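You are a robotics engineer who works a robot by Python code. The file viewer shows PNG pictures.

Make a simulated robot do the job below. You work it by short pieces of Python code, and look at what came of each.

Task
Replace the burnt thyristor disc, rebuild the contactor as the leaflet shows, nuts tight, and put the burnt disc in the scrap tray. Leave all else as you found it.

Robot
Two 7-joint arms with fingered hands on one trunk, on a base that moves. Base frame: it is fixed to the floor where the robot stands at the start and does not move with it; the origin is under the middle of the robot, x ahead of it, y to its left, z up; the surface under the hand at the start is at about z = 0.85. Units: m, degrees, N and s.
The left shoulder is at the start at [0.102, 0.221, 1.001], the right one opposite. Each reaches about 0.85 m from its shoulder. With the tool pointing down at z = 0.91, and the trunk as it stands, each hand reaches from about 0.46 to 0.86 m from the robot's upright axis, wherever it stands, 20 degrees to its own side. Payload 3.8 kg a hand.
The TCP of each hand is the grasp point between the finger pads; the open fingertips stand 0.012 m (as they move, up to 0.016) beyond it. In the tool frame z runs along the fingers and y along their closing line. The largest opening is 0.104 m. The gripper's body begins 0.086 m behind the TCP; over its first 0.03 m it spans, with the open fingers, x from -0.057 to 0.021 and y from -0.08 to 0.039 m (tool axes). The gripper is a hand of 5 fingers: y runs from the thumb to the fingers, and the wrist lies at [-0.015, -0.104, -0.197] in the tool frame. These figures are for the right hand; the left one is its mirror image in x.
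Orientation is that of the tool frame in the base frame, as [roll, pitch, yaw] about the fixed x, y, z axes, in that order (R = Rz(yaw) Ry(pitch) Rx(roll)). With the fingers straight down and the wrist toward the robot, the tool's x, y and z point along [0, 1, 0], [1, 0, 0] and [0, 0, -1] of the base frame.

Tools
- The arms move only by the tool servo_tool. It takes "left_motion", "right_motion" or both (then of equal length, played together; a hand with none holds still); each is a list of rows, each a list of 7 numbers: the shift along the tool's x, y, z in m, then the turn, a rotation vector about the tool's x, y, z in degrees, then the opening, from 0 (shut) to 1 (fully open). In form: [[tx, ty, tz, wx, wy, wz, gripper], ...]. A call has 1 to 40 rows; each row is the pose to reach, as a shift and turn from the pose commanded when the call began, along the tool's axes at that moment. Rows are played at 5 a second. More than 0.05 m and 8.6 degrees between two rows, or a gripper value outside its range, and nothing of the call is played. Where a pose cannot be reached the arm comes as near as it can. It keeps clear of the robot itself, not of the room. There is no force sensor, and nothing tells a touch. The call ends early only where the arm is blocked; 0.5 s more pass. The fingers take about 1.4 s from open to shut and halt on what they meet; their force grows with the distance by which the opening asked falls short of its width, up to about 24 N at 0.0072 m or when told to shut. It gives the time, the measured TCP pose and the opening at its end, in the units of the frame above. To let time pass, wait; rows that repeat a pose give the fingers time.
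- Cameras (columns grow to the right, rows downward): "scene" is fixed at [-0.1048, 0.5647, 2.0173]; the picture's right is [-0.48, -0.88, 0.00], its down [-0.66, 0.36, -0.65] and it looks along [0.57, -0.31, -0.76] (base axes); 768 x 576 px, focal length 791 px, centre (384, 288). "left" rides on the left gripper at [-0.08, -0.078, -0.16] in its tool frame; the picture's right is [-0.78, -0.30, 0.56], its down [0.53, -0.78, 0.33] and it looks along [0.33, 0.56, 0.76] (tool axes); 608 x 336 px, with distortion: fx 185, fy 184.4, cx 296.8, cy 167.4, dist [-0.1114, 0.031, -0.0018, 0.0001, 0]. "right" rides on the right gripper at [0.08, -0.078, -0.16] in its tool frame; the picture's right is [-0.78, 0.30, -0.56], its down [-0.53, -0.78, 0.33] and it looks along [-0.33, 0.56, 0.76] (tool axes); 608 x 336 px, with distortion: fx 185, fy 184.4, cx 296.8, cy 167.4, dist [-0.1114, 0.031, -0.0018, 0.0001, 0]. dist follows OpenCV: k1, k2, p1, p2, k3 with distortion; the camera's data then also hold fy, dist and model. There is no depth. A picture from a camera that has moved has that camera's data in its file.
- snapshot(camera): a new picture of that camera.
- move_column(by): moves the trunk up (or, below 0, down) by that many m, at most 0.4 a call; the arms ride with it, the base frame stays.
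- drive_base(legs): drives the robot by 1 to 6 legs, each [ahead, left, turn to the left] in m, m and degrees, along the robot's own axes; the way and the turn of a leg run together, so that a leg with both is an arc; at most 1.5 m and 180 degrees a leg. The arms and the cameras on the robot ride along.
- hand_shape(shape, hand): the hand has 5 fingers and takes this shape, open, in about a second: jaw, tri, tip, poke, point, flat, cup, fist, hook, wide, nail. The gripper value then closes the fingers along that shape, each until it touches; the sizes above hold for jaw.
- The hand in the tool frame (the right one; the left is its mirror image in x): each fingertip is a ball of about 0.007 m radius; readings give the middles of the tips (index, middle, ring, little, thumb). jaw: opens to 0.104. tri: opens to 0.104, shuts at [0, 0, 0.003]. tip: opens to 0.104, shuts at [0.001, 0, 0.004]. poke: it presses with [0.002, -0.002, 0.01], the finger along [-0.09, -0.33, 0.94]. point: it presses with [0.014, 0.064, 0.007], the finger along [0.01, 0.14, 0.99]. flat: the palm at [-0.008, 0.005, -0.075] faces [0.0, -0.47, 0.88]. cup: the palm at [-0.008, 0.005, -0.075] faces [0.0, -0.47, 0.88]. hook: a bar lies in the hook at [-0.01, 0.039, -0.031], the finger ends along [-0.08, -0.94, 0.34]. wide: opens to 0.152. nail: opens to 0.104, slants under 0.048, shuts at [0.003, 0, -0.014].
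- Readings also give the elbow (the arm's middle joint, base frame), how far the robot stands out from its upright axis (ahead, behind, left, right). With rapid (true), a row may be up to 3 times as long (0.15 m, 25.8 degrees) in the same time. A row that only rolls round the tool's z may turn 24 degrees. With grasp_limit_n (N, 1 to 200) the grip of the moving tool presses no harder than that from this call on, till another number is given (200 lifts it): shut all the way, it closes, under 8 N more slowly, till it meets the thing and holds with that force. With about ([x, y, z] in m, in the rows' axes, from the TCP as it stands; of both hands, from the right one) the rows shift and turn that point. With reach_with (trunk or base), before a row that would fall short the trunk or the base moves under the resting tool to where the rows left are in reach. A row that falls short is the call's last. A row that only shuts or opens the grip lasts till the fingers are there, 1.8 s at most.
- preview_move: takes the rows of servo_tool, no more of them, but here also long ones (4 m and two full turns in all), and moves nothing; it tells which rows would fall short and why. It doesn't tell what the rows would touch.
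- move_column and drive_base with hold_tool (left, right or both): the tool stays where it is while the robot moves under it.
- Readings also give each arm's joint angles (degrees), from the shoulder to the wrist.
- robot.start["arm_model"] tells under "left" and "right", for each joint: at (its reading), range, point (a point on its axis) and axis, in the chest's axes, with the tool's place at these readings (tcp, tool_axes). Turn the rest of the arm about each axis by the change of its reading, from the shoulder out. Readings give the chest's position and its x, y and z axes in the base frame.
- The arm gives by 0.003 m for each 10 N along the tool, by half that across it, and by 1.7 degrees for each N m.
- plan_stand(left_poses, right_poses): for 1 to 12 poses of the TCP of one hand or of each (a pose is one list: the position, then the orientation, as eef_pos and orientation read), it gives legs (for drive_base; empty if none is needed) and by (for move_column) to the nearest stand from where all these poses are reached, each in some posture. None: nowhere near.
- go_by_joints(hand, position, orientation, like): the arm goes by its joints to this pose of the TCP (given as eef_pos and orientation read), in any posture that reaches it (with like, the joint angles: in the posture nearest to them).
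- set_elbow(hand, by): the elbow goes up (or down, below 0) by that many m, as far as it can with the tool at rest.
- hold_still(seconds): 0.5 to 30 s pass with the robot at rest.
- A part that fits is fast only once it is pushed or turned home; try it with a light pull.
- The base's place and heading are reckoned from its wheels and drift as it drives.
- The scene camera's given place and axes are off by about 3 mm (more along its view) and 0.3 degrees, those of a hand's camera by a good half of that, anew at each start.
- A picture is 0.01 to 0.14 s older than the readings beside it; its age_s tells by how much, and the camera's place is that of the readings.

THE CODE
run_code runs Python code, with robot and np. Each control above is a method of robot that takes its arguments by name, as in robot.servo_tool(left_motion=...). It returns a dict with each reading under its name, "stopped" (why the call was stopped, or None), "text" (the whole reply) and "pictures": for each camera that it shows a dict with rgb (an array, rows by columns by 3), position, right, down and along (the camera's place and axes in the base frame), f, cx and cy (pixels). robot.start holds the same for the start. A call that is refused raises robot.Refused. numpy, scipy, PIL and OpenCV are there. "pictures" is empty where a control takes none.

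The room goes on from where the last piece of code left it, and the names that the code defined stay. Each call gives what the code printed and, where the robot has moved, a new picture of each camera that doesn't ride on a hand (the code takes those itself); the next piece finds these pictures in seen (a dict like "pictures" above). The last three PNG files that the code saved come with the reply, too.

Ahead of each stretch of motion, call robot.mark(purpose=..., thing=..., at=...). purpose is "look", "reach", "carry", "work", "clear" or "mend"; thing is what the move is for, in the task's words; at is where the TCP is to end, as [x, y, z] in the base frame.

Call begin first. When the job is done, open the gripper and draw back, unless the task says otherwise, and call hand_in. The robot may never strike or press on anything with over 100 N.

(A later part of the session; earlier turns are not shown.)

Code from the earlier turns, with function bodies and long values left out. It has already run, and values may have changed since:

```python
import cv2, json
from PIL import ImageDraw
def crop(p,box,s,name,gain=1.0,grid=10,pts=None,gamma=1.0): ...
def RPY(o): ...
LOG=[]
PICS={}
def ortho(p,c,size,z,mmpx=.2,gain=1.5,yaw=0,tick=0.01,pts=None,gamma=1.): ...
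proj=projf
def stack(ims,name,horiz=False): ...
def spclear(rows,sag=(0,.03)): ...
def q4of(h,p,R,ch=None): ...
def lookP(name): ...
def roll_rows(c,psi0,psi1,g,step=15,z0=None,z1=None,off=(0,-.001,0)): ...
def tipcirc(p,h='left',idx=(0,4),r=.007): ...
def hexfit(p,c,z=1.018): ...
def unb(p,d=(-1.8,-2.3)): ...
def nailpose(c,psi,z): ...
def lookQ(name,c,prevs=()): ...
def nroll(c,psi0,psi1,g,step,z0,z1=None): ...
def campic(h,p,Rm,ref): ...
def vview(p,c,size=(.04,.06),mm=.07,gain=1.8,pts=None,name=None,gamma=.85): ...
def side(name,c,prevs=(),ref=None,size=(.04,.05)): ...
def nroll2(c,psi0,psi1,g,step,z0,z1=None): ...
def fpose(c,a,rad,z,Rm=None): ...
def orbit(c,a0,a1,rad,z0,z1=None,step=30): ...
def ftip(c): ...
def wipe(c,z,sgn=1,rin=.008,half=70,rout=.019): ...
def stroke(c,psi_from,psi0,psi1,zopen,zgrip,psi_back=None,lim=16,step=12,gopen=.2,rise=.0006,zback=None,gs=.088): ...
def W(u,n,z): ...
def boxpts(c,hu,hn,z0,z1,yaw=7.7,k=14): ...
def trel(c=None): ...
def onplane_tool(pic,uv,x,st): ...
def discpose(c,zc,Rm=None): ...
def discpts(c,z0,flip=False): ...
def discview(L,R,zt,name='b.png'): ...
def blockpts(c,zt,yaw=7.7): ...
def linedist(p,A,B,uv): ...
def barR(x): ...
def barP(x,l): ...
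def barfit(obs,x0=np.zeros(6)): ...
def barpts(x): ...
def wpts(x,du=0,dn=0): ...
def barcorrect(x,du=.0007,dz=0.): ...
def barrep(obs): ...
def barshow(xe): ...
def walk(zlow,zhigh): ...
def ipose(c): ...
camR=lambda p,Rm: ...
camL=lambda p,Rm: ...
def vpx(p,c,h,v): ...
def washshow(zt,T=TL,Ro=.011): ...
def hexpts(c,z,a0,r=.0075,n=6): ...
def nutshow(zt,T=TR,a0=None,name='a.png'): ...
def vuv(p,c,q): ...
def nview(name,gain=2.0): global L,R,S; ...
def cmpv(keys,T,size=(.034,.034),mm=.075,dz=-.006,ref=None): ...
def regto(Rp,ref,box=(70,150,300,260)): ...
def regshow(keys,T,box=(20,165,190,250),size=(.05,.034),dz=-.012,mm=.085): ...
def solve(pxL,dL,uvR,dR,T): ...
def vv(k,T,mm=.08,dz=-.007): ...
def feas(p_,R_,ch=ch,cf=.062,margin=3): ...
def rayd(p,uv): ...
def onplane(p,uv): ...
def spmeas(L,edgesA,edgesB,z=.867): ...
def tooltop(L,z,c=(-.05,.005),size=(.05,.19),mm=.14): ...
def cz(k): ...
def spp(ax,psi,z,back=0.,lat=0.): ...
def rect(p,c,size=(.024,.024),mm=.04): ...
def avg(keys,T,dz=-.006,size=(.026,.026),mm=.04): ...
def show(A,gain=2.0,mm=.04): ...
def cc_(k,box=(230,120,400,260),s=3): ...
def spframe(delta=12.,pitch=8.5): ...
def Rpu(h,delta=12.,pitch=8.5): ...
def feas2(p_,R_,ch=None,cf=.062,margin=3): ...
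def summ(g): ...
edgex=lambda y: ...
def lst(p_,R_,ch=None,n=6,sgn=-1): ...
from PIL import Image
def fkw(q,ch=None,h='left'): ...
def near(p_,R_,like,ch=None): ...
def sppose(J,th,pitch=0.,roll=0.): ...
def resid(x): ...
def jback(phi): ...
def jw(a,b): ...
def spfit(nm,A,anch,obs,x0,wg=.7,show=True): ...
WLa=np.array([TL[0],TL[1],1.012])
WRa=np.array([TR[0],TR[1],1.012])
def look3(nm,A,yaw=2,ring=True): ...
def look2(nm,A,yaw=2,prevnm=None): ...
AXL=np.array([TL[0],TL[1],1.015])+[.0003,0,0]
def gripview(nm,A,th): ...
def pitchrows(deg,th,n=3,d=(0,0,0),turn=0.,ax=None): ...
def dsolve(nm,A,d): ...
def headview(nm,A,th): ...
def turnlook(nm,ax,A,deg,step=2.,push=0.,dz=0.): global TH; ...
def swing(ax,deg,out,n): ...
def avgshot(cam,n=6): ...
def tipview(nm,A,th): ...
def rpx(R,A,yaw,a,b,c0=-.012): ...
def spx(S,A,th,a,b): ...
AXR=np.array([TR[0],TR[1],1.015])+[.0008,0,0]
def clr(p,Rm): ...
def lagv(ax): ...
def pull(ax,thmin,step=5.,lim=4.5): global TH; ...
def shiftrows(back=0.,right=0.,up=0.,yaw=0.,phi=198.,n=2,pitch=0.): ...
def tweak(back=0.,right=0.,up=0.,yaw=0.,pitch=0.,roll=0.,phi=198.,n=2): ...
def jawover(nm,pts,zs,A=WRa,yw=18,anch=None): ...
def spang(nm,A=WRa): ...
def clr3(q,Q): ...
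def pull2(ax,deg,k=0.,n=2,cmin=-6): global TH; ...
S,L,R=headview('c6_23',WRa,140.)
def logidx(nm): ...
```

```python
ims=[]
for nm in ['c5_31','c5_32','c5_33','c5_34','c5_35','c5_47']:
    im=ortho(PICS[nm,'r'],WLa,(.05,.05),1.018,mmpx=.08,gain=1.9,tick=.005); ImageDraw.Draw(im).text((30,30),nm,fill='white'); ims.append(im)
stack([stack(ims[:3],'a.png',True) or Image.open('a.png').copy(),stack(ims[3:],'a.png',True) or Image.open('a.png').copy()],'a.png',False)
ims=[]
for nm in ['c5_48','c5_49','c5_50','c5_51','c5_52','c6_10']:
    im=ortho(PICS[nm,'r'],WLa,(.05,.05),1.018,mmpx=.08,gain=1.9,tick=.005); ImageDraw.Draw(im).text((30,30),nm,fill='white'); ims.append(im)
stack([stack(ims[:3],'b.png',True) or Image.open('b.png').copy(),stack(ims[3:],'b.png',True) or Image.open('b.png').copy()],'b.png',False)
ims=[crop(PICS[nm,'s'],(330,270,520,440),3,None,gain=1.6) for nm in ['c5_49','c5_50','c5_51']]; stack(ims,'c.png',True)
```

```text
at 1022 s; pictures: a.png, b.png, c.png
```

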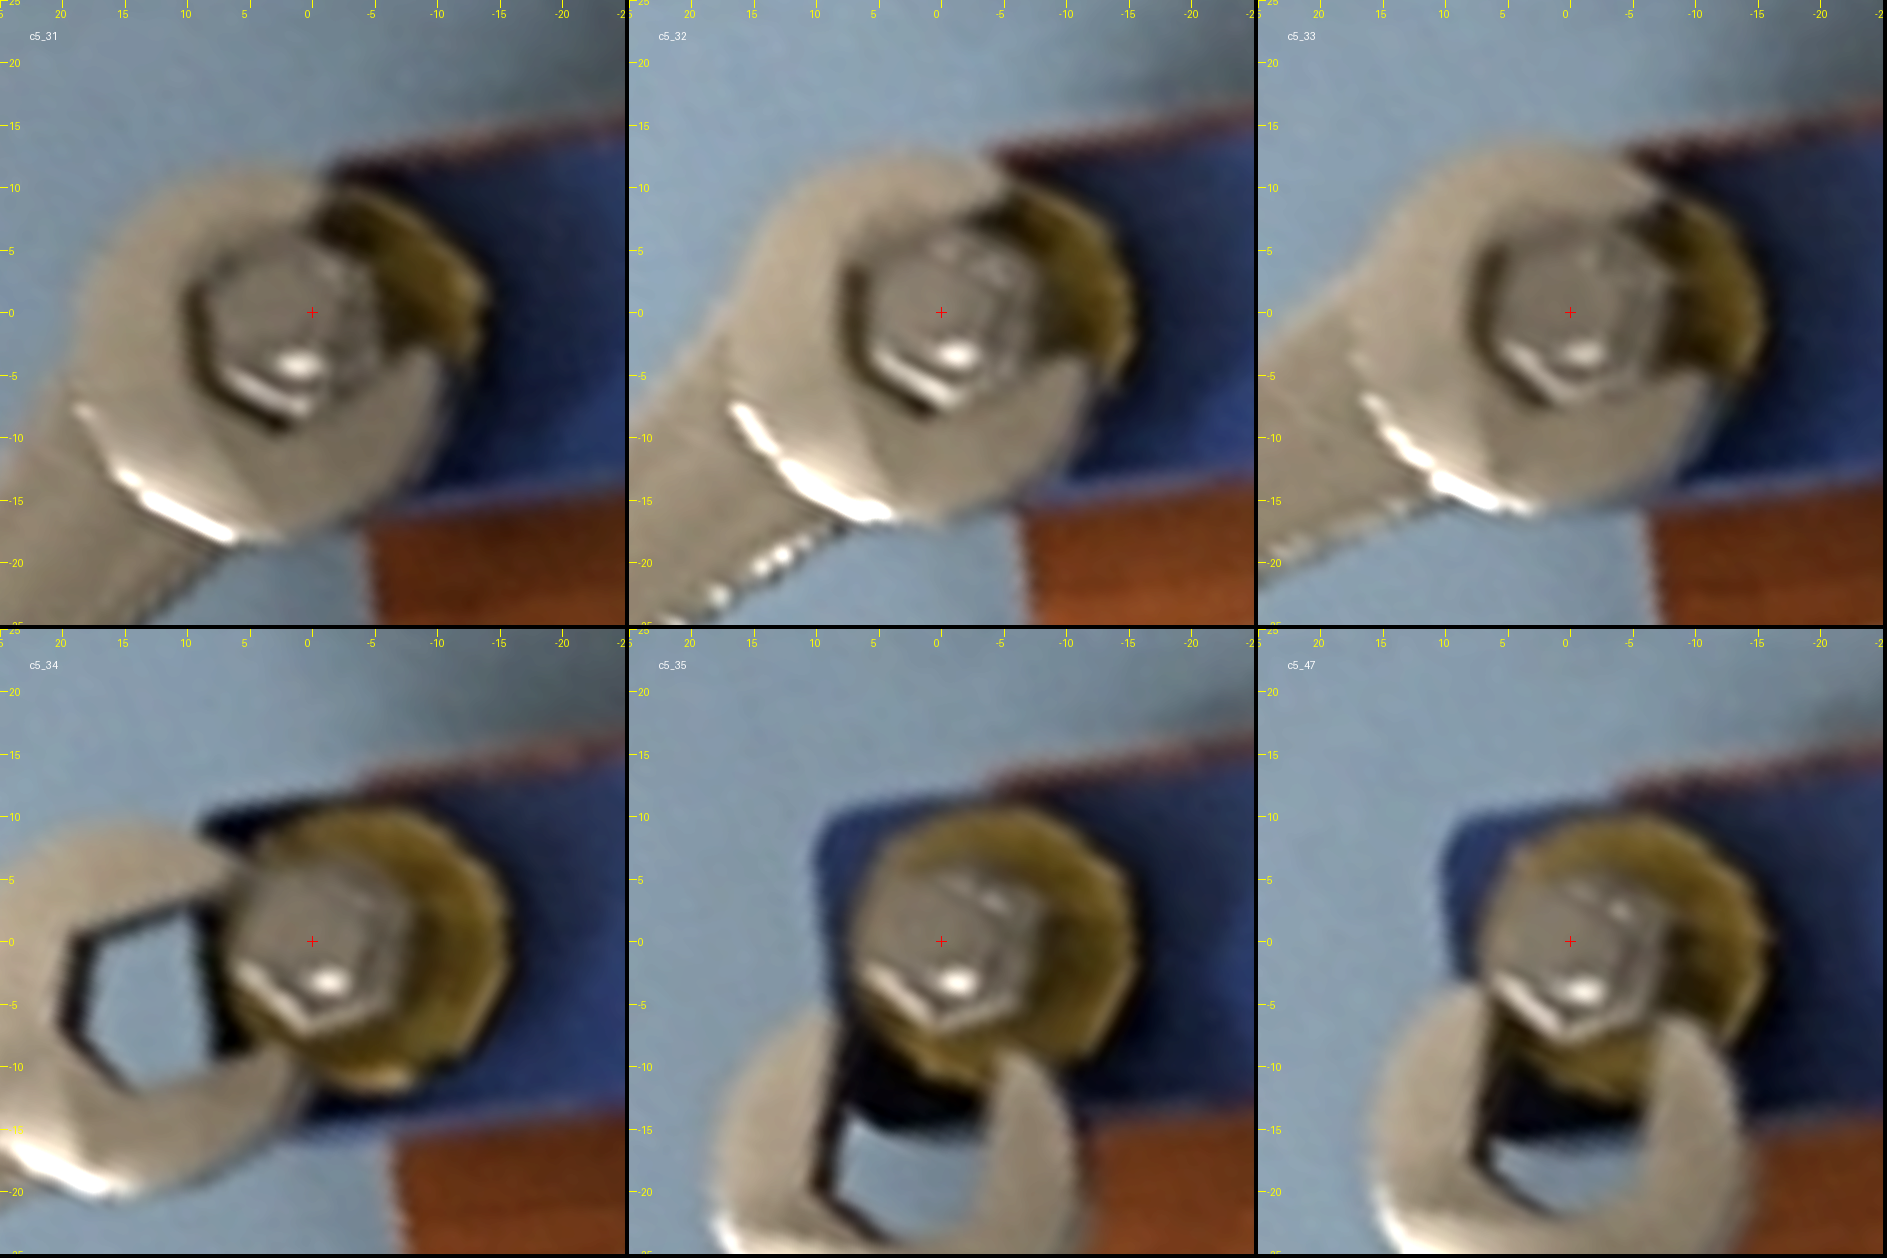

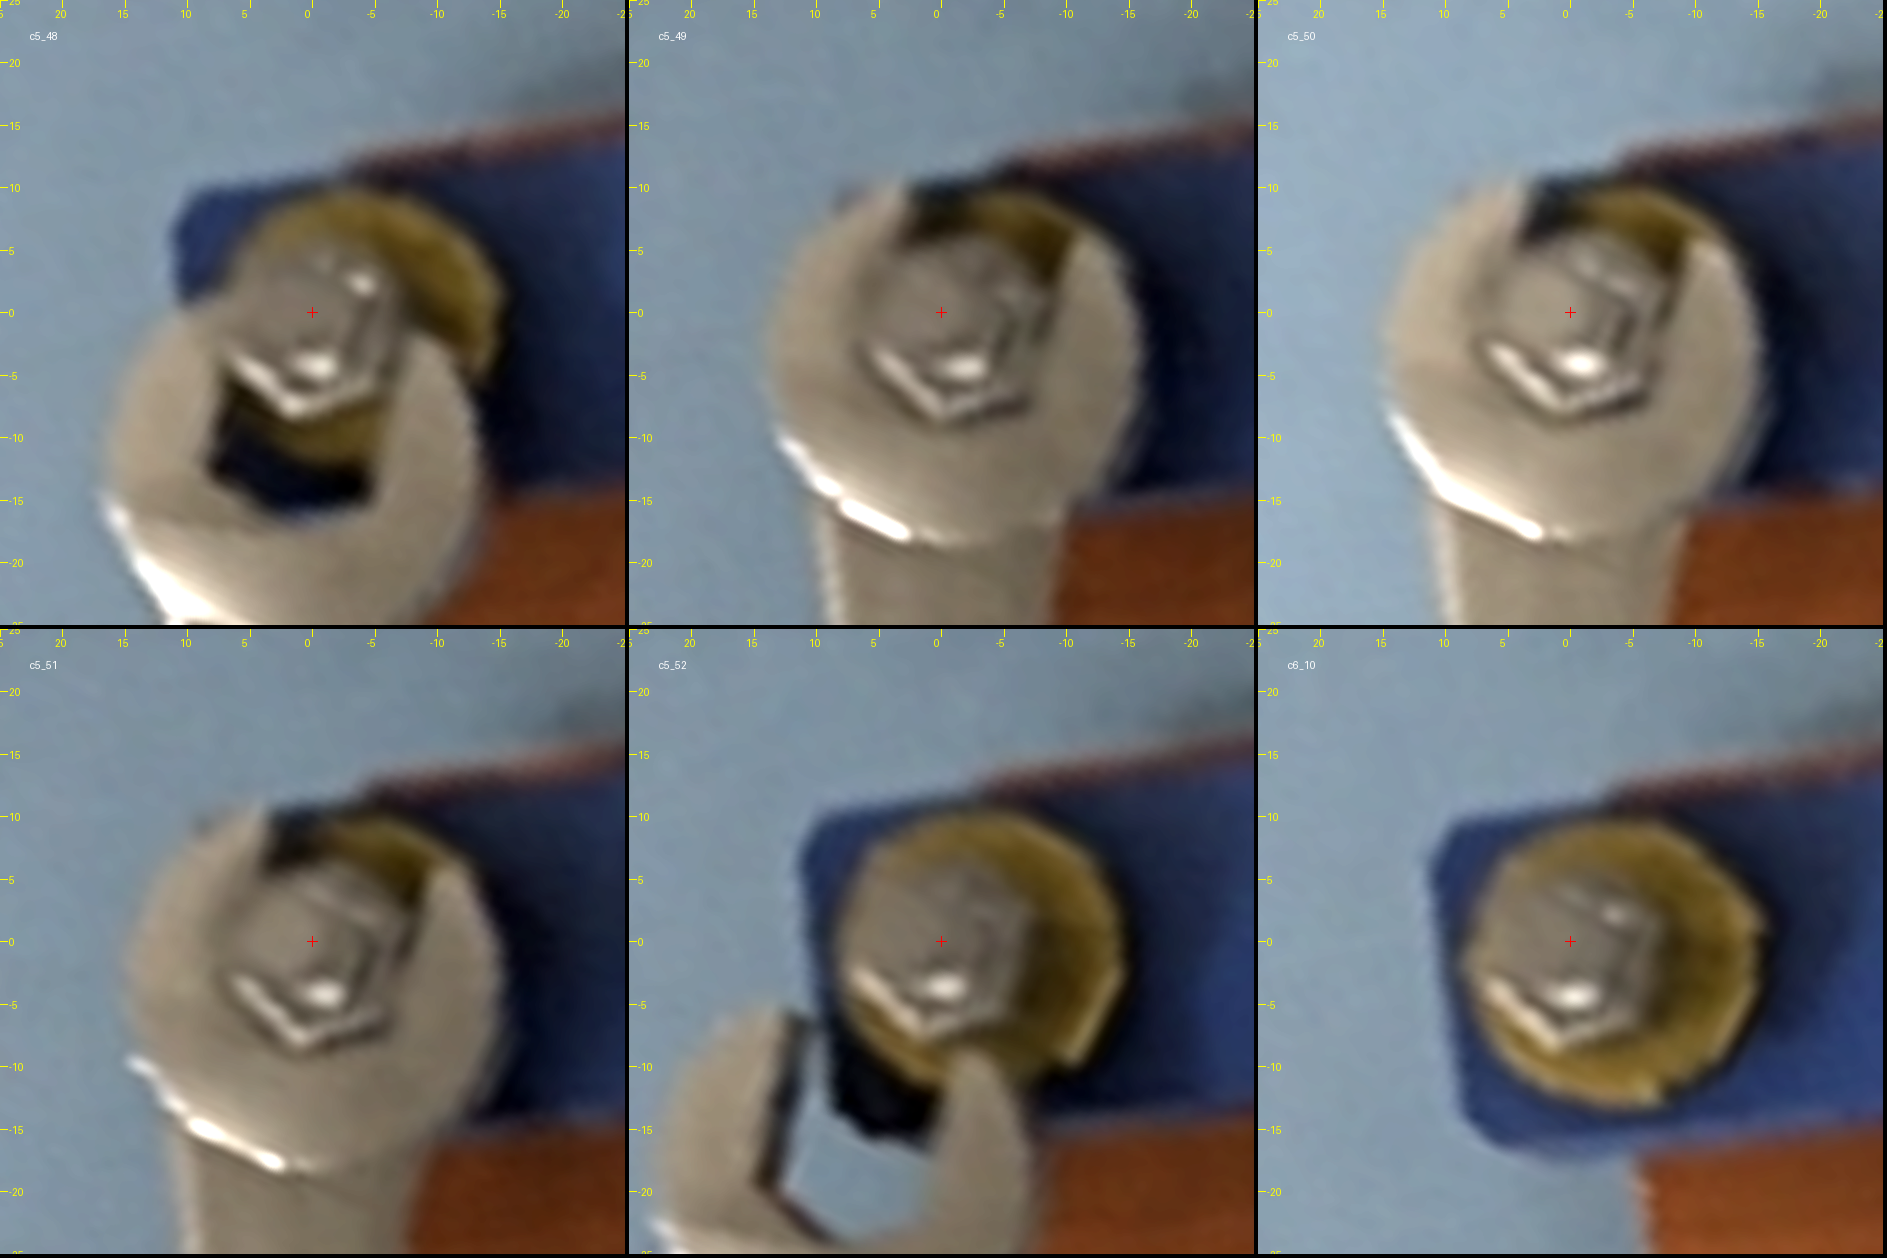

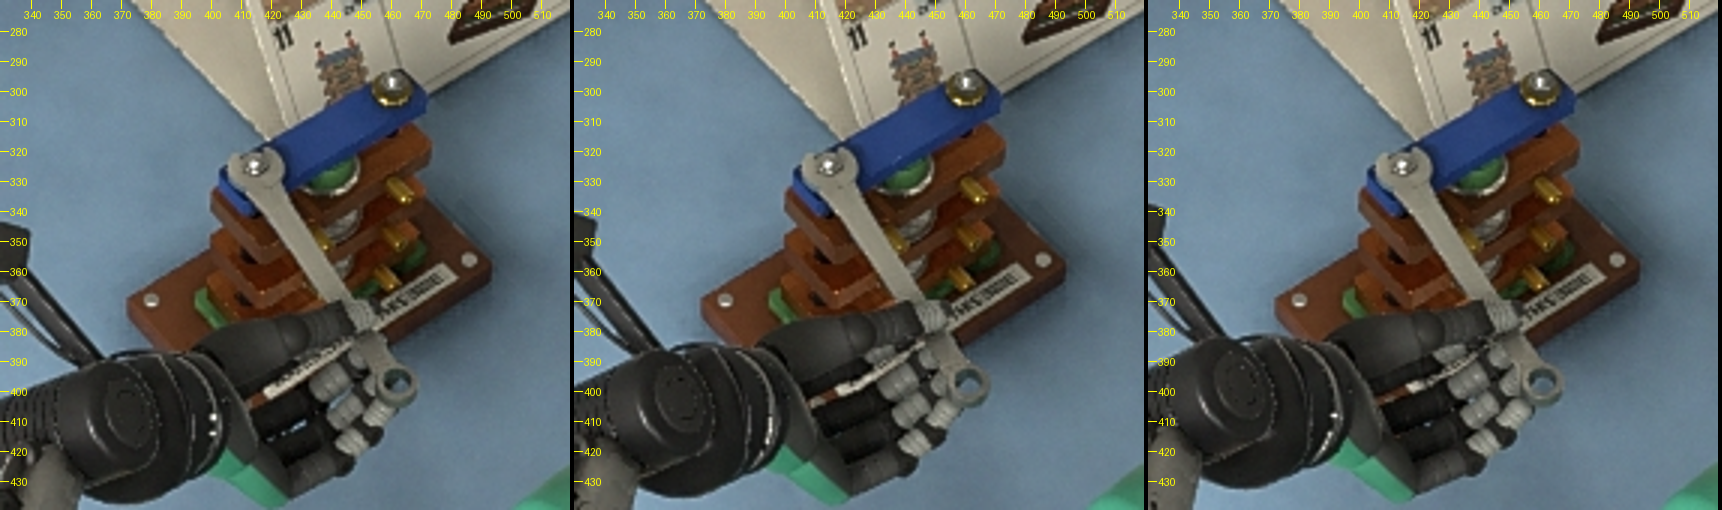

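```python
def gray(p): return cv2.GaussianBlur(cv2.cvtColor(p['rgb'],cv2.COLOR_RGB2GRAY).astype(np.float32),(0,0),1.)
ref=gray(PICS['c6_10','r']); Image.fromarray(PICS['c6_23','r']['rgb']).resize((1216,672)).save('a.png')
box=(250,170,330,260)
def shiftof(nm):
    g=gray(PICS[nm,'r']); W=np.eye(2,3,dtype=np.float32); x0,y0,x1,y1=box
    try: cc,W=cv2.findTransformECC(ref[y0:y1,x0:x1],g[y0:y1,x0:x1],W,cv2.MOTION_TRANSLATION,(3,100,1e-6),None,1); return W[:,2].round(2),round(cc,3)
    except Exception as e: return None
for nm in ['c5_%d'%i for i in list(range(11,35))+list(range(46,53))+list(range(57,64))]+['c6_%d'%i for i in range(12,24)]:
    i=logidx(nm)[0]; p_=np.array(LOG[i]['left_eef_pos']); ax=AXL if i<461 else AXR
    print(nm,i,'a=%.0f'%(np.degrees(np.arctan2(*(p_-ax)[1::-1]))%360),shiftof(nm))
```

```text
c5_11 417 a=196 (array([0.08, 0.01], dtype=float32), 0.998)
c5_12 418 a=196 (array([0.02, 0.01], dtype=float32), 0.999)
c5_13 419 a=190 (array([-0.02,  0.11], dtype=float32), 0.997)
c5_14 420 a=181 (array([-0.03, -0.02], dtype=float32), 0.999)
c5_15 421 a=174 (array([ 0.01, -0.06], dtype=float32), 0.999)
c5_16 422 a=168 (array([ 0.03, -0.12], dtype=float32), 0.998)
c5_17 423 a=160 (array([ 0.08, -0.  ], dtype=float32), 0.997)
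c5_18 424 a=154 (array([ 0.06, -0.01], dtype=float32), 0.997)
c5_19 425 a=159 (array([0.02, 0.07], dtype=float32), 0.997)
c5_20 426 a=163 (array([0.01, 0.08], dtype=float32), 0.998)
c5_21 427 a=163 (array([0.01, 0.05], dtype=float32), 0.998)
c5_22 429 a=162 (array([0.02, 0.06], dtype=float32), 0.998)
c5_23 429 a=162 (array([0.03, 0.03], dtype=float32), 0.998)
c5_24 430 a=162 (array([0.05, 0.06], dtype=float32), 0.998)
c5_25 431 a=161 (array([0.02, 0.04], dtype=float32), 0.998)
c5_26 433 a=161 (array([0.02, 0.03], dtype=float32), 0.997)
c5_27 433 a=161 (array([0.02, 0.04], dtype=float32), 0.997)
c5_28 434 a=160 (array([0.04, 0.07], dtype=float32), 0.996)
c5_29 436 a=152 (array([0.05, 0.03], dtype=float32), 0.994)
c5_30 437 a=144 (array([0.04, 0.03], dtype=float32), 0.996)
c5_31 438 a=138 (array([-0.02, -0.17], dtype=float32), 0.992)
c5_32 439 a=129 (array([-0.02,  0.06], dtype=float32), 0.993)
c5_33 440 a=119 (array([0.02, 0.15], dtype=float32), 0.984)
c5_34 441 a=119 (array([-0.01,  0.04], dtype=float32), 0.996)
c5_46 453 a=186 (array([ 0.02, -0.1 ], dtype=float32), 0.998)
c5_47 454 a=185 (array([-0.02,  0.02], dtype=float32), 0.999)
c5_48 455 a=183 (array([-0.03,  0.15], dtype=float32), 0.997)
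c5_49 457 a=178 (array([-0.23, -0.29], dtype=float32), 0.99)
c5_50 458 a=177 (array([-0.45, -0.49], dtype=float32), 0.969)
c5_51 459 a=176 (array([-0.43, -0.52], dtype=float32), 0.98)
c5_52 460 a=178 (array([0.02, 0.04], dtype=float32), 0.999)
c5_57 465 a=192 (array([-0.02, -0.01], dtype=float32), 0.999)
c5_58 466 a=184 (array([-0.02,  0.04], dtype=float32), 0.998)
c5_59 469 a=168 (array([-0.07, -0.07], dtype=float32), 0.995)
c5_60 471 a=159 (array([-0.05, -0.1 ], dtype=float32), 0.99)
c5_61 473 a=153 (array([-0.05, -0.18], dtype=float32), 0.983)
c5_62 475 a=149 (array([-0.04, -0.21], dtype=float32), 0.976)
c5_63 476 a=149 (array([0.08, 0.07], dtype=float32), 0.988)
c6_12 492 a=213 (array([0.02, 0.07], dtype=float32), 0.999)
c6_13 493 a=214 (array([0.05, 0.03], dtype=float32), 0.999)
c6_14 499 a=185 (array([0.  , 0.02], dtype=float32), 0.995)
c6_15 503 a=167 (array([-0.13, -0.25], dtype=float32), 0.987)
c6_16 504 a=163 (array([-0.11, -0.26], dtype=float32), 0.985)
c6_17 505 a=160 (array([-0.15, -0.38], dtype=float32), 0.978)
c6_18 506 a=158 (array([-0.07, -0.37], dtype=float32), 0.979)
c6_19 507 a=154 (array([-0.07, -0.33], dtype=float32), 0.98)
c6_20 508 a=150 (array([-0.09, -0.35], dtype=float32), 0.976)
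c6_21 510 a=143 (array([ 0.02, -0.38], dtype=float32), 0.97)
c6_22 511 a=140 (array([ 0.05, -0.38], dtype=float32), 0.97)
c6_23 512 a=137 (array([ 0.1 , -0.34], dtype=float32), 0.969)
at 1022 s; pictures: a.png
```

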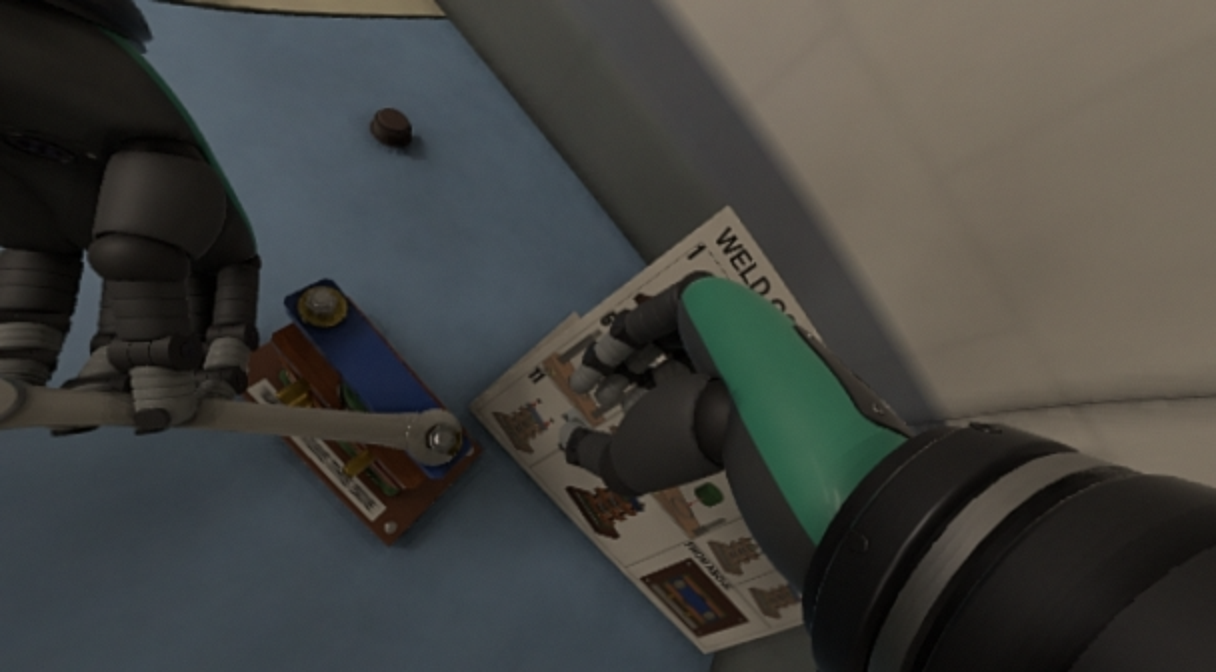

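```python
def shiftof(pic,box):
    g=gray(pic); W=np.eye(2,3,dtype=np.float32); x0,y0,x1,y1=box
    try: cc,W=cv2.findTransformECC(ref[y0:y1,x0:x1],g[y0:y1,x0:x1],W,cv2.MOTION_TRANSLATION,(3,100,1e-6),None,1); return '%5.2f %5.2f (%.2f)'%(*W[:,2],cc)
    except Exception as e: return '      none      '
BX=[(315,272,365,325),(240,185,275,228),(335,108,385,140),(175,45,215,85)]
for nm in ['c5_%d'%i for i in list(range(12,20))+list(range(27,35))+list(range(47,53))+list(range(57,64))]+['c6_%d'%i for i in range(12,24)]:
    i=logidx(nm)[0]; p_=np.array(LOG[i]['left_eef_pos']); ax=AXL if i<461 else AXR
    print(nm,i,'a=%.0f'%(np.degrees(np.arctan2(*(p_-ax)[1::-1]))%360),' | '.join(shiftof(PICS[nm,'r'],b) for b in BX))
```

```text
c5_12 418 a=196 -0.03 -0.02 (1.00) | -0.01  0.01 (1.00) | -0.04  0.07 (1.00) |  0.02 -0.08 (1.00)
c5_13 419 a=190  0.07  0.29 (0.99) | -0.18  0.18 (1.00) |  0.14  0.02 (1.00) | -0.18 -0.10 (0.99)
c5_14 420 a=181 -0.03 -0.06 (1.00) | -0.03 -0.04 (1.00) | -0.06 -0.01 (1.00) | -0.07 -0.05 (1.00)
c5_15 421 a=174 -0.01 -0.14 (1.00) |  0.07 -0.08 (1.00) | -0.04  0.05 (1.00) |  0.19  0.03 (0.99)
c5_16 422 a=168 -0.02 -0.26 (0.99) |  0.10 -0.14 (0.99) | -0.10 -0.05 (1.00) |  0.18  0.01 (1.00)
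c5_17 423 a=160 -0.04 -0.18 (0.99) |  0.26  0.12 (0.97) | -0.05  0.19 (0.99) |  0.24  0.15 (0.99)
c5_18 424 a=154 -0.04 -0.14 (1.00) |  0.18  0.13 (0.98) | -0.07  0.14 (1.00) |  0.16  0.19 (0.99)
c5_19 425 a=159  0.01  0.09 (1.00) |  0.04  0.20 (0.99) |  0.04  0.08 (1.00) | -0.08  0.07 (1.00)
c5_27 433 a=161  0.01  0.04 (1.00) |  0.11  0.14 (0.99) |  0.03  0.05 (1.00) | -0.01  0.10 (1.00)
c5_28 434 a=160  0.01  0.08 (1.00) |  0.09  0.22 (0.99) |  0.04  0.09 (1.00) | -0.04  0.09 (1.00)
c5_29 436 a=152 -0.01  0.01 (1.00) |  0.03  0.12 (0.99) | -0.01  0.08 (1.00) |  0.12  0.15 (0.99)
c5_30 437 a=144 -0.00  0.08 (1.00) | -0.02  0.08 (0.99) |  0.05  0.15 (0.99) |  0.18  0.19 (0.99)
c5_31 438 a=138 -0.10 -0.31 (0.98) | -0.09 -0.17 (0.98) | -0.25 -0.15 (0.99) |  0.01 -0.01 (1.00)
c5_32 439 a=129 -0.19  0.04 (0.99) | -0.09  0.30 (0.98) | -0.23  0.25 (0.98) |  0.03  0.15 (0.99)
c5_33 440 a=119 -0.24  0.04 (0.99) |  0.09  0.52 (0.97) | -0.27  0.38 (0.96) |  0.11  0.23 (0.99)
c5_34 441 a=119  0.06  0.11 (1.00) | -0.04  0.14 (0.99) |  0.07  0.09 (1.00) |  0.02  0.02 (1.00)
c5_47 454 a=185  0.02  0.05 (1.00) | -0.02  0.06 (1.00) |  0.02  0.07 (1.00) |  0.01  0.01 (1.00)
c5_48 455 a=183  0.04  0.29 (0.99) | -0.12  0.21 (0.99) |  0.15  0.09 (0.99) | -0.10 -0.08 (1.00)
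c5_49 457 a=178 -0.14 -0.32 (0.98) | -0.44 -0.45 (0.95) | -0.41 -0.63 (0.97) | -0.27 -0.31 (0.97)
c5_50 458 a=177 -0.19 -0.47 (0.96) | -0.74 -0.90 (0.99) | -0.76 -1.35 (0.95) | -0.70 -0.69 (1.00)
c5_51 459 a=176 -0.20 -0.47 (0.97) | -0.74 -0.91 (0.99) | -0.81 -1.44 (0.94) | -0.64 -0.64 (1.00)
c5_52 460 a=178  0.06  0.08 (1.00) |  0.07  0.05 (1.00) |  0.11  0.11 (1.00) |  0.25 -0.03 (0.99)
c5_57 465 a=192 -0.05 -0.01 (1.00) | -0.02 -0.03 (1.00) | -0.06 -0.00 (1.00) |  0.02  0.05 (1.00)
c5_58 466 a=184 -0.02  0.08 (1.00) | -0.06  0.07 (1.00) | -0.04 -0.05 (1.00) | -0.16  0.02 (1.00)
c5_59 469 a=168 -0.05  0.01 (1.00) | -0.15  0.00 (0.99) | -0.14 -0.20 (0.99) | -0.19 -0.04 (0.99)
c5_60 471 a=159 -0.04 -0.14 (1.00) | -0.16 -0.07 (0.98) | -0.18 -0.15 (0.99) | -0.03  0.12 (1.00)
c5_61 473 a=153 -0.09 -0.19 (0.99) | -0.40 -0.27 (0.96) | -0.23 -0.15 (0.99) |  0.07  0.08 (1.00)
c5_62 475 a=149 -0.07 -0.17 (0.99) | -0.57 -0.36 (0.94) | -0.23 -0.24 (0.98) | -0.05 -0.06 (1.00)
c5_63 476 a=149  0.07  0.09 (1.00) | -0.11  0.10 (0.97) |  0.13  0.18 (0.99) |  0.23  0.22 (0.98)
c6_12 492 a=213  0.01  0.07 (1.00) |  0.00  0.08 (1.00) |  0.04  0.07 (1.00) | -0.04  0.03 (1.00)
c6_13 493 a=214  0.09  0.06 (1.00) |  0.05  0.06 (1.00) |  0.12  0.03 (1.00) |  0.04 -0.02 (1.00)
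c6_14 499 a=185 -0.04 -0.09 (1.00) |  0.09  0.02 (1.00) |  0.00  0.14 (1.00) |  0.16  0.15 (0.99)
c6_15 503 a=167 -0.13 -0.36 (0.98) | -0.28 -0.36 (0.97) | -0.37 -0.29 (0.97) | -0.03  0.00 (1.00)
c6_16 504 a=163 -0.12 -0.38 (0.98) | -0.22 -0.38 (0.97) | -0.35 -0.31 (0.97) | -0.01 -0.05 (1.00)
c6_17 505 a=160 -0.14 -0.53 (0.99) | -0.27 -0.61 (0.99) | -0.52 -0.57 (0.99) | -0.11 -0.12 (0.99)
c6_18 506 a=158 -0.15 -0.56 (1.00) | -0.18 -0.49 (0.96) | -0.46 -0.39 (0.95) |  0.13  0.02 (1.00)
c6_19 507 a=154 -0.15 -0.51 (0.99) | -0.22 -0.45 (0.96) | -0.48 -0.37 (0.95) |  0.02  0.05 (1.00)
c6_20 508 a=150 -0.16 -0.49 (0.96) | -0.39 -0.47 (0.95) | -0.49 -0.50 (0.97) | -0.06 -0.03 (1.00)
c6_21 510 a=143 -0.16 -0.72 (0.99) | -0.29 -0.63 (0.96) | -0.51 -0.21 (0.96) |  0.36  0.12 (0.98)
c6_22 511 a=140 -0.16 -0.73 (0.99) | -0.37 -0.61 (0.95) | -0.48 -0.20 (0.96) |  0.33  0.11 (0.98)
c6_23 512 a=137 -0.19 -0.75 (0.99) | -0.21 -0.58 (0.93) | -0.47  0.01 (0.97) |  0.46  0.23 (0.96)
at 1022 s; pictures: none, as the robot has not moved
```

```python
pull2(AXR,3,.7,cmin=-14)
S,L,R=headview('c6_24',WRa,140.)
print(' | '.join(shiftof(R,b) for b in BX))
ortho(R,np.array([.525,.13,0]),(.12,.12),.985,mmpx=.15,gain=2.2,tick=.01).save('c.png')
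```

```text
127.0 lag tang 8.0 rad 2.1 z 1.5 (-5, 13)
[[-0.0061, 0.0078, 0.0042], [0.0115, 0.0055, 0.0032], [0.0265, 0.0036, -0.0013], [0.0422, 0.0037, -0.0132], [0.0004, -0.0072, 0.0027]]
[[-99.7, 12.2, -1.4], [-117.1, 9.0, -2.5], [-132.9, 9.7, -3.5], [-150.7, 17.7, -6.3], [-109.0, 11.0, 12.1]]
-0.16 -0.79 (0.99) | -0.23 -0.59 (0.93) | -0.49 -0.13 (0.96) |  0.43  0.13 (0.97)
at 1023 s; pictures: scene, a.png, b.png, c.png
```

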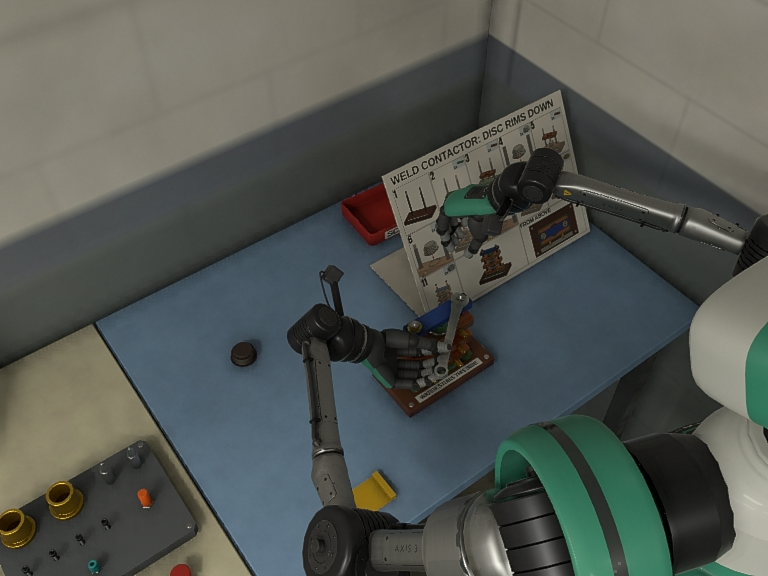

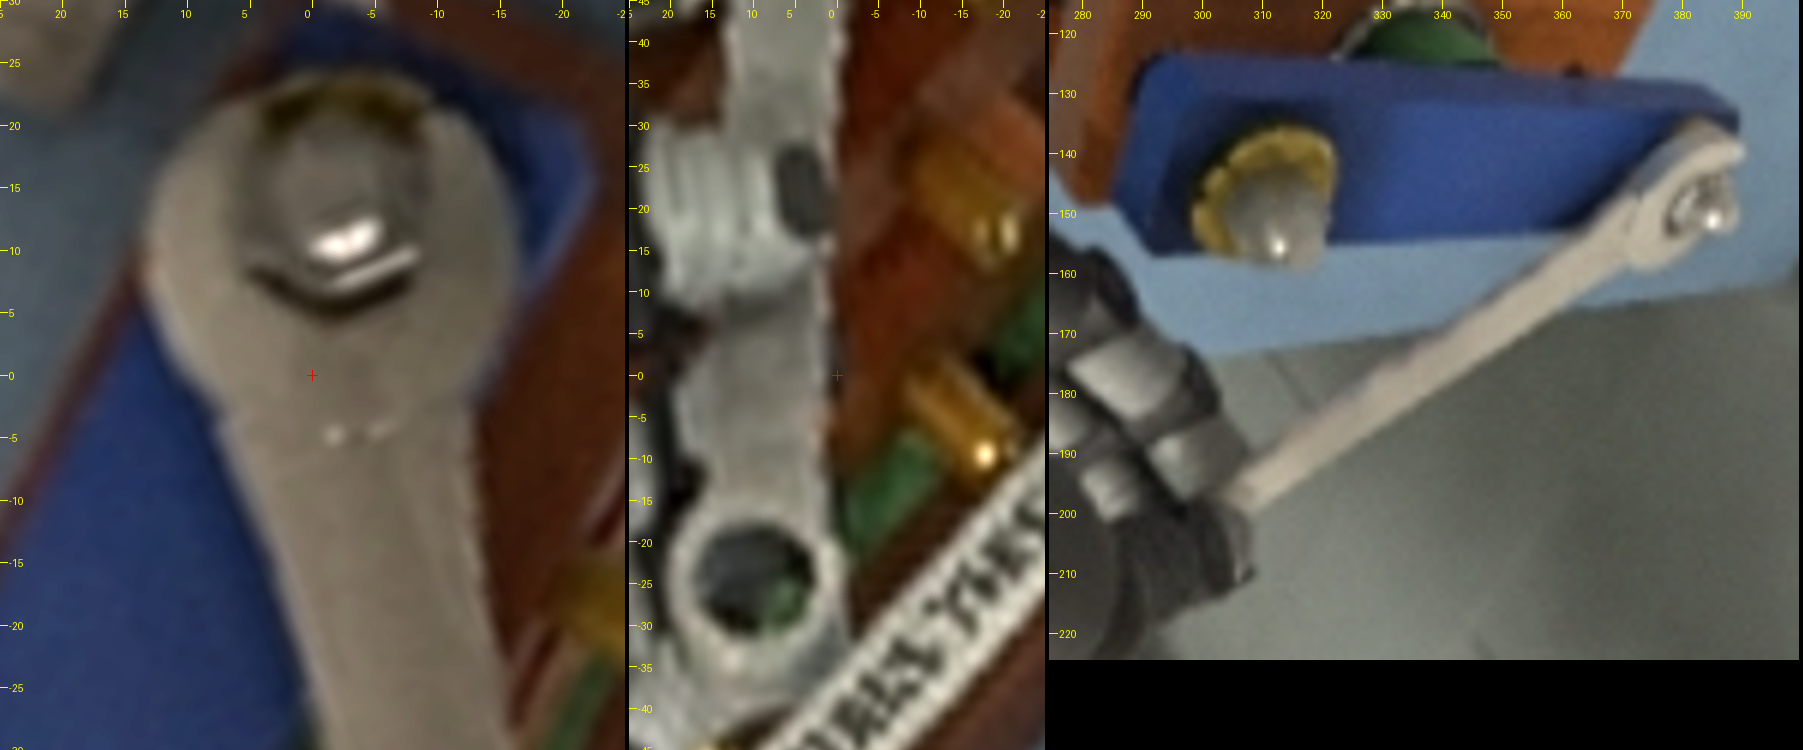

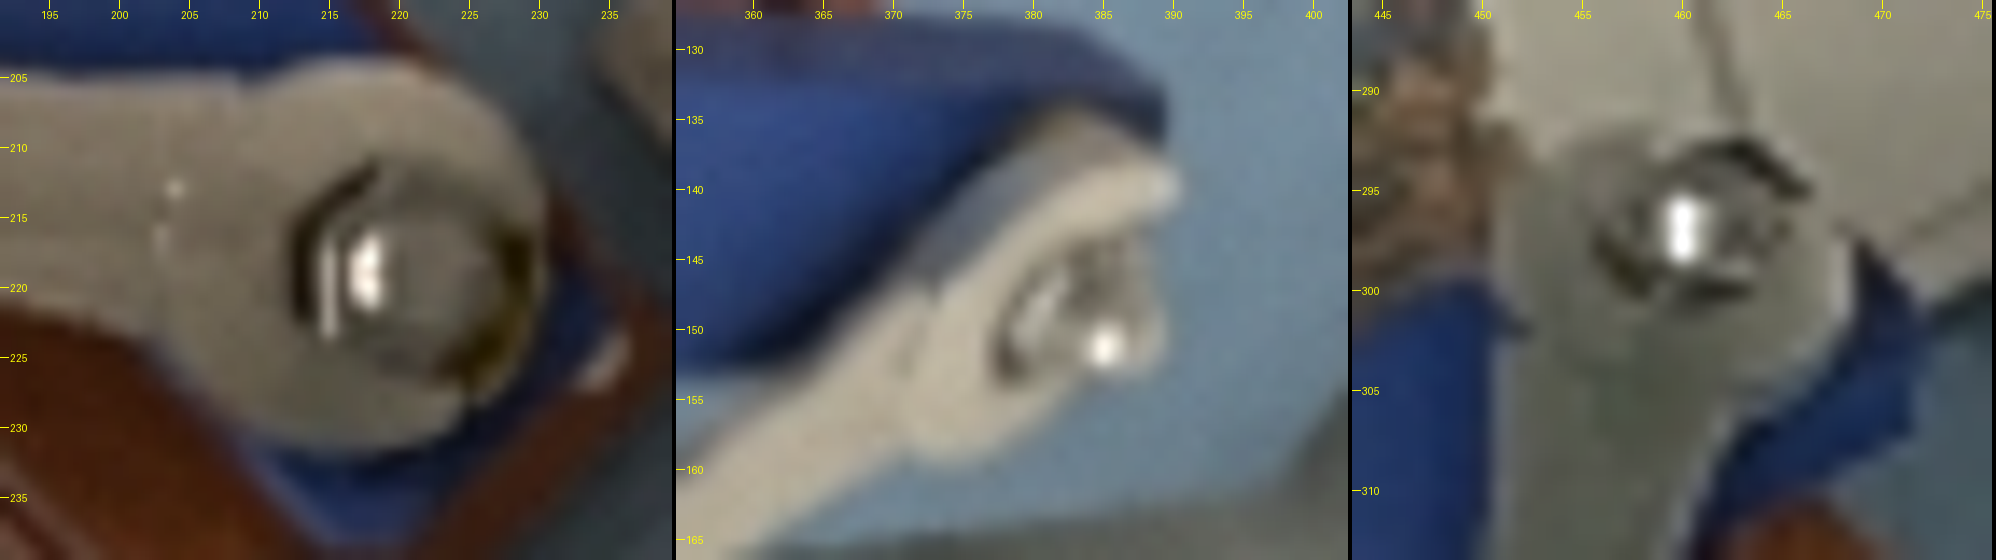

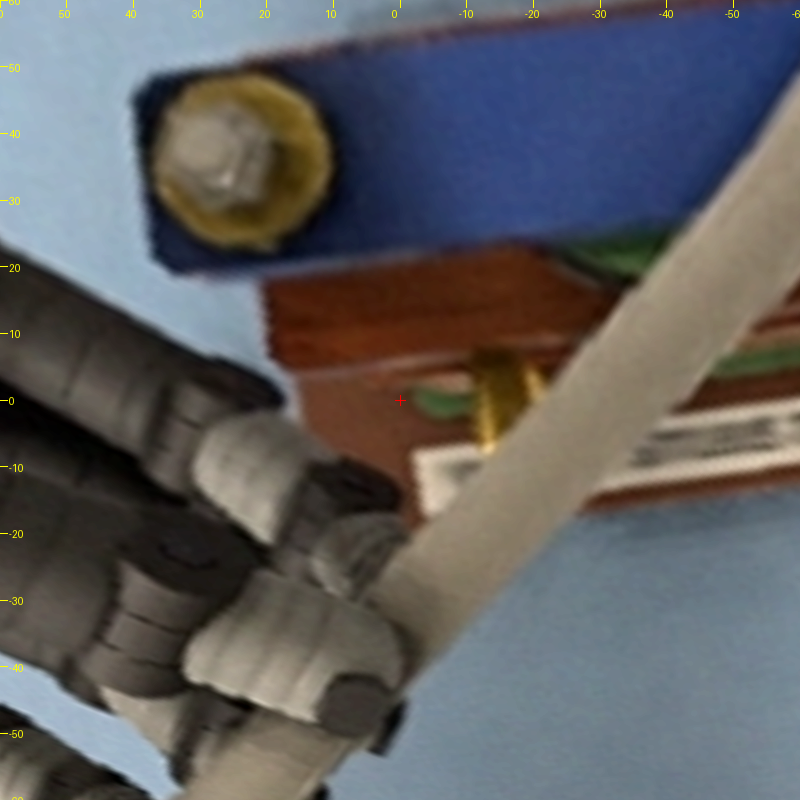

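```python
def handle_in(nm):
    L=PICS[nm,'l']; i=logidx(nm)[0]; r=LOG[i]; p_,R_=np.array(r['left_eef_pos']),RPY(r['left_orientation'])
    pts=[p_+R_@[x_,y_,z_] for x_,y_ in ((-.02,.002),(-.05,.008)) for z_ in (-.01,0,.01,.02)]
    im=crop(L,(280,150,350,220),8,None,gain=1.7,grid=10,pts=proj(L,np.array(pts))); ImageDraw.Draw(im).text((30,30),nm,fill='white'); return im
ims=[handle_in(n) for n in ['c5_12','c5_18','c5_28','c5_51','c6_13','c6_24']]
stack(ims[:3],'a.png',True); stack(ims[3:],'b.png',True)
```

```text
at 1023 s; pictures: a.png, b.png
```

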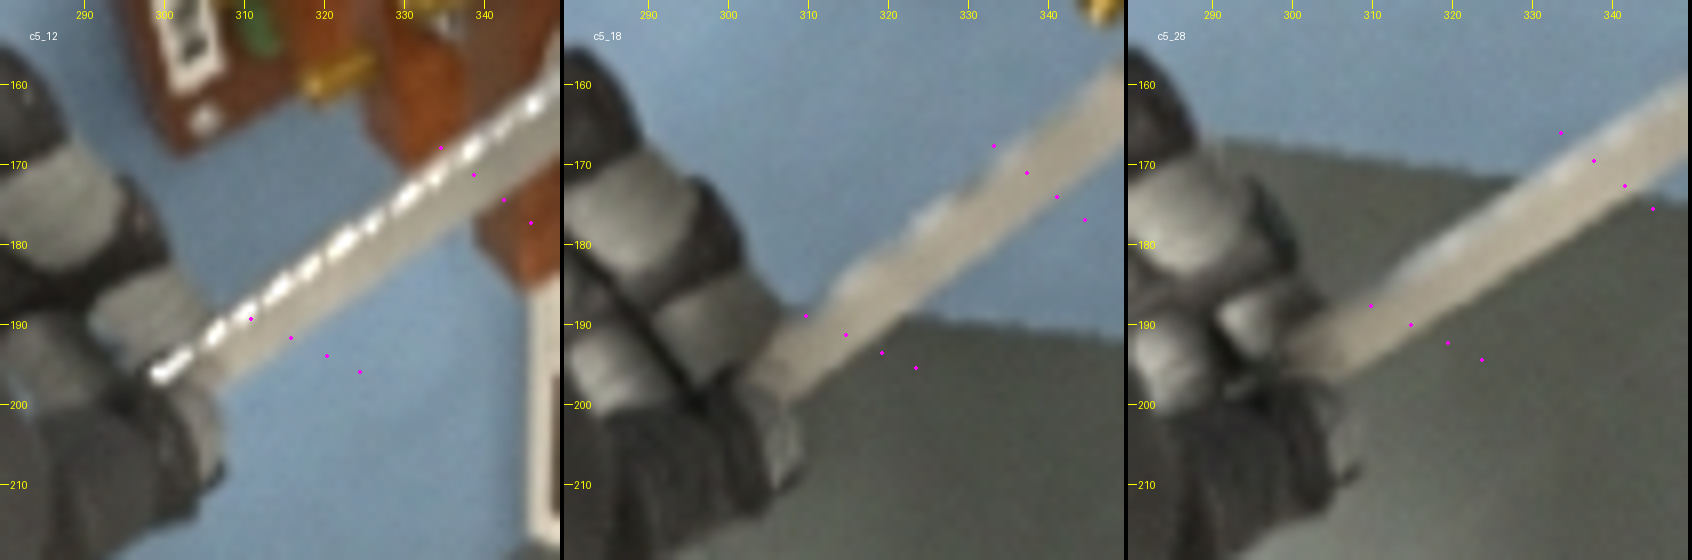

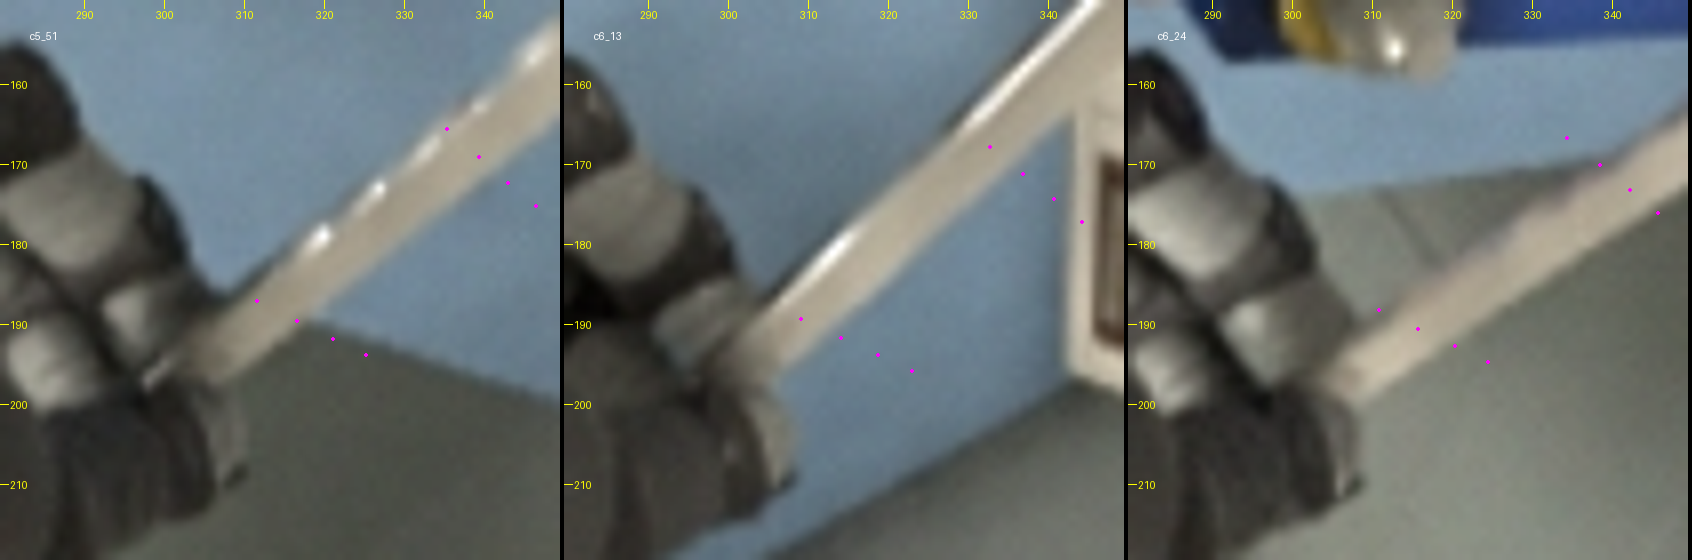

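```python
for i in range(423,437):
    r=LOG[i]
    print(i,'t%.1f'%r['time_s'],np.round(r['left_eef_pos'],4),r['left_orientation'],r['left_gripper_width'],(np.array(r['left_fingertips'])*1e3).round(0).astype(int).tolist())
ims=[handle_in('c5_%d'%n) for n in range(19,28)]
for k,nm in enumerate('abc'): stack(ims[3*k:3*k+3],nm+'.png',True)
```

```text
423 t926.2 [0.4498 0.1851 1.0146] [-93.1, 15.6, 177.6] 0.0 [[-6, 9, 4], [12, 6, 3], [27, 4, -1], [42, 5, -12], [1, -6, 4]]
424 t927.1 [0.453  0.197  1.0146] [-93.1, 16.1, 171.6] 0.0 [[-6, 9, 4], [12, 6, 3], [27, 4, -1], [43, 5, -11], [1, -6, 4]]
425 t928.5 [0.4512 0.1865 1.0154] [-93.1, 16.0, 169.9] 0.0083 [[-5, 14, 4], [12, 10, 4], [26, 9, -1], [43, 8, -12], [2, -10, 3]]
426 t929.4 [0.4474 0.1786 1.0144] [-93.1, 16.0, 171.2] 0.0072 [[-5, 14, 5], [12, 10, 4], [26, 9, -1], [43, 8, -12], [0, -10, 3]]
427 t931.3 [0.4494 0.1787 1.0158] [-93.1, 15.9, 171.4] 0.0036 [[-9, 11, 4], [11, 8, 3], [28, 7, 0], [43, 7, -12], [-2, -4, 1]]
428 t932.5 [0.4497 0.1819 1.0159] [-93.9, 12.5, 170.3] 0.0029 [[-3, 8, 5], [11, 8, 3], [26, 6, -1], [43, 7, -12], [0, -4, 2]]
429 t933.0 [0.4508 0.1808 1.015 ] [-93.9, 12.5, 170.1] 0.0033 [[-5, 9, 5], [10, 6, 3], [26, 6, -1], [44, 6, -12], [-1, -6, 2]]
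430 t933.9 [0.4493 0.1804 1.0146] [-93.6, 12.5, 170.9] 0.0032 [[-5, 9, 3], [10, 6, 3], [26, 6, -1], [44, 6, -12], [-1, -6, 2]]
431 t935.3 [0.4512 0.1821 1.0147] [-93.7, 12.5, 171.0] 0.0026 [[-6, 9, 4], [10, 6, 3], [27, 5, -1], [42, 5, -12], [-1, -6, 2]]
432 t936.4 [0.4517 0.1823 1.0143] [-94.1, 9.8, 170.8] 0.0026 [[-6, 9, 3], [10, 6, 3], [27, 6, -1], [43, 7, -12], [-1, -6, 2]]
433 t937.3 [0.4507 0.1825 1.0136] [-94.4, 9.1, 170.6] 0.0021 [[-8, 8, 3], [10, 6, 3], [27, 6, 1], [43, 7, -12], [-1, -6, 1]]
434 t938.4 [0.4485 0.1859 1.0139] [-87.5, 7.5, 171.8] 0.0032 [[-4, 8, 3], [12, 7, 2], [27, 5, -1], [43, 6, -13], [-1, -5, 1]]
435 t939.3 [0.4512 0.1826 1.0137] [-87.5, 7.6, 171.6] 0.0034 [[-4, 8, 3], [12, 7, 2], [27, 5, -1], [43, 6, -13], [-1, -5, 1]]
436 t940.6 [0.4578 0.1979 1.0138] [-87.2, 7.2, 162.8] 0.0034 [[-4, 8, 3], [12, 7, 2], [27, 5, -1], [44, 6, -13], [-1, -5, 1]]
at 1023 s; pictures: a.png, b.png, c.png
```

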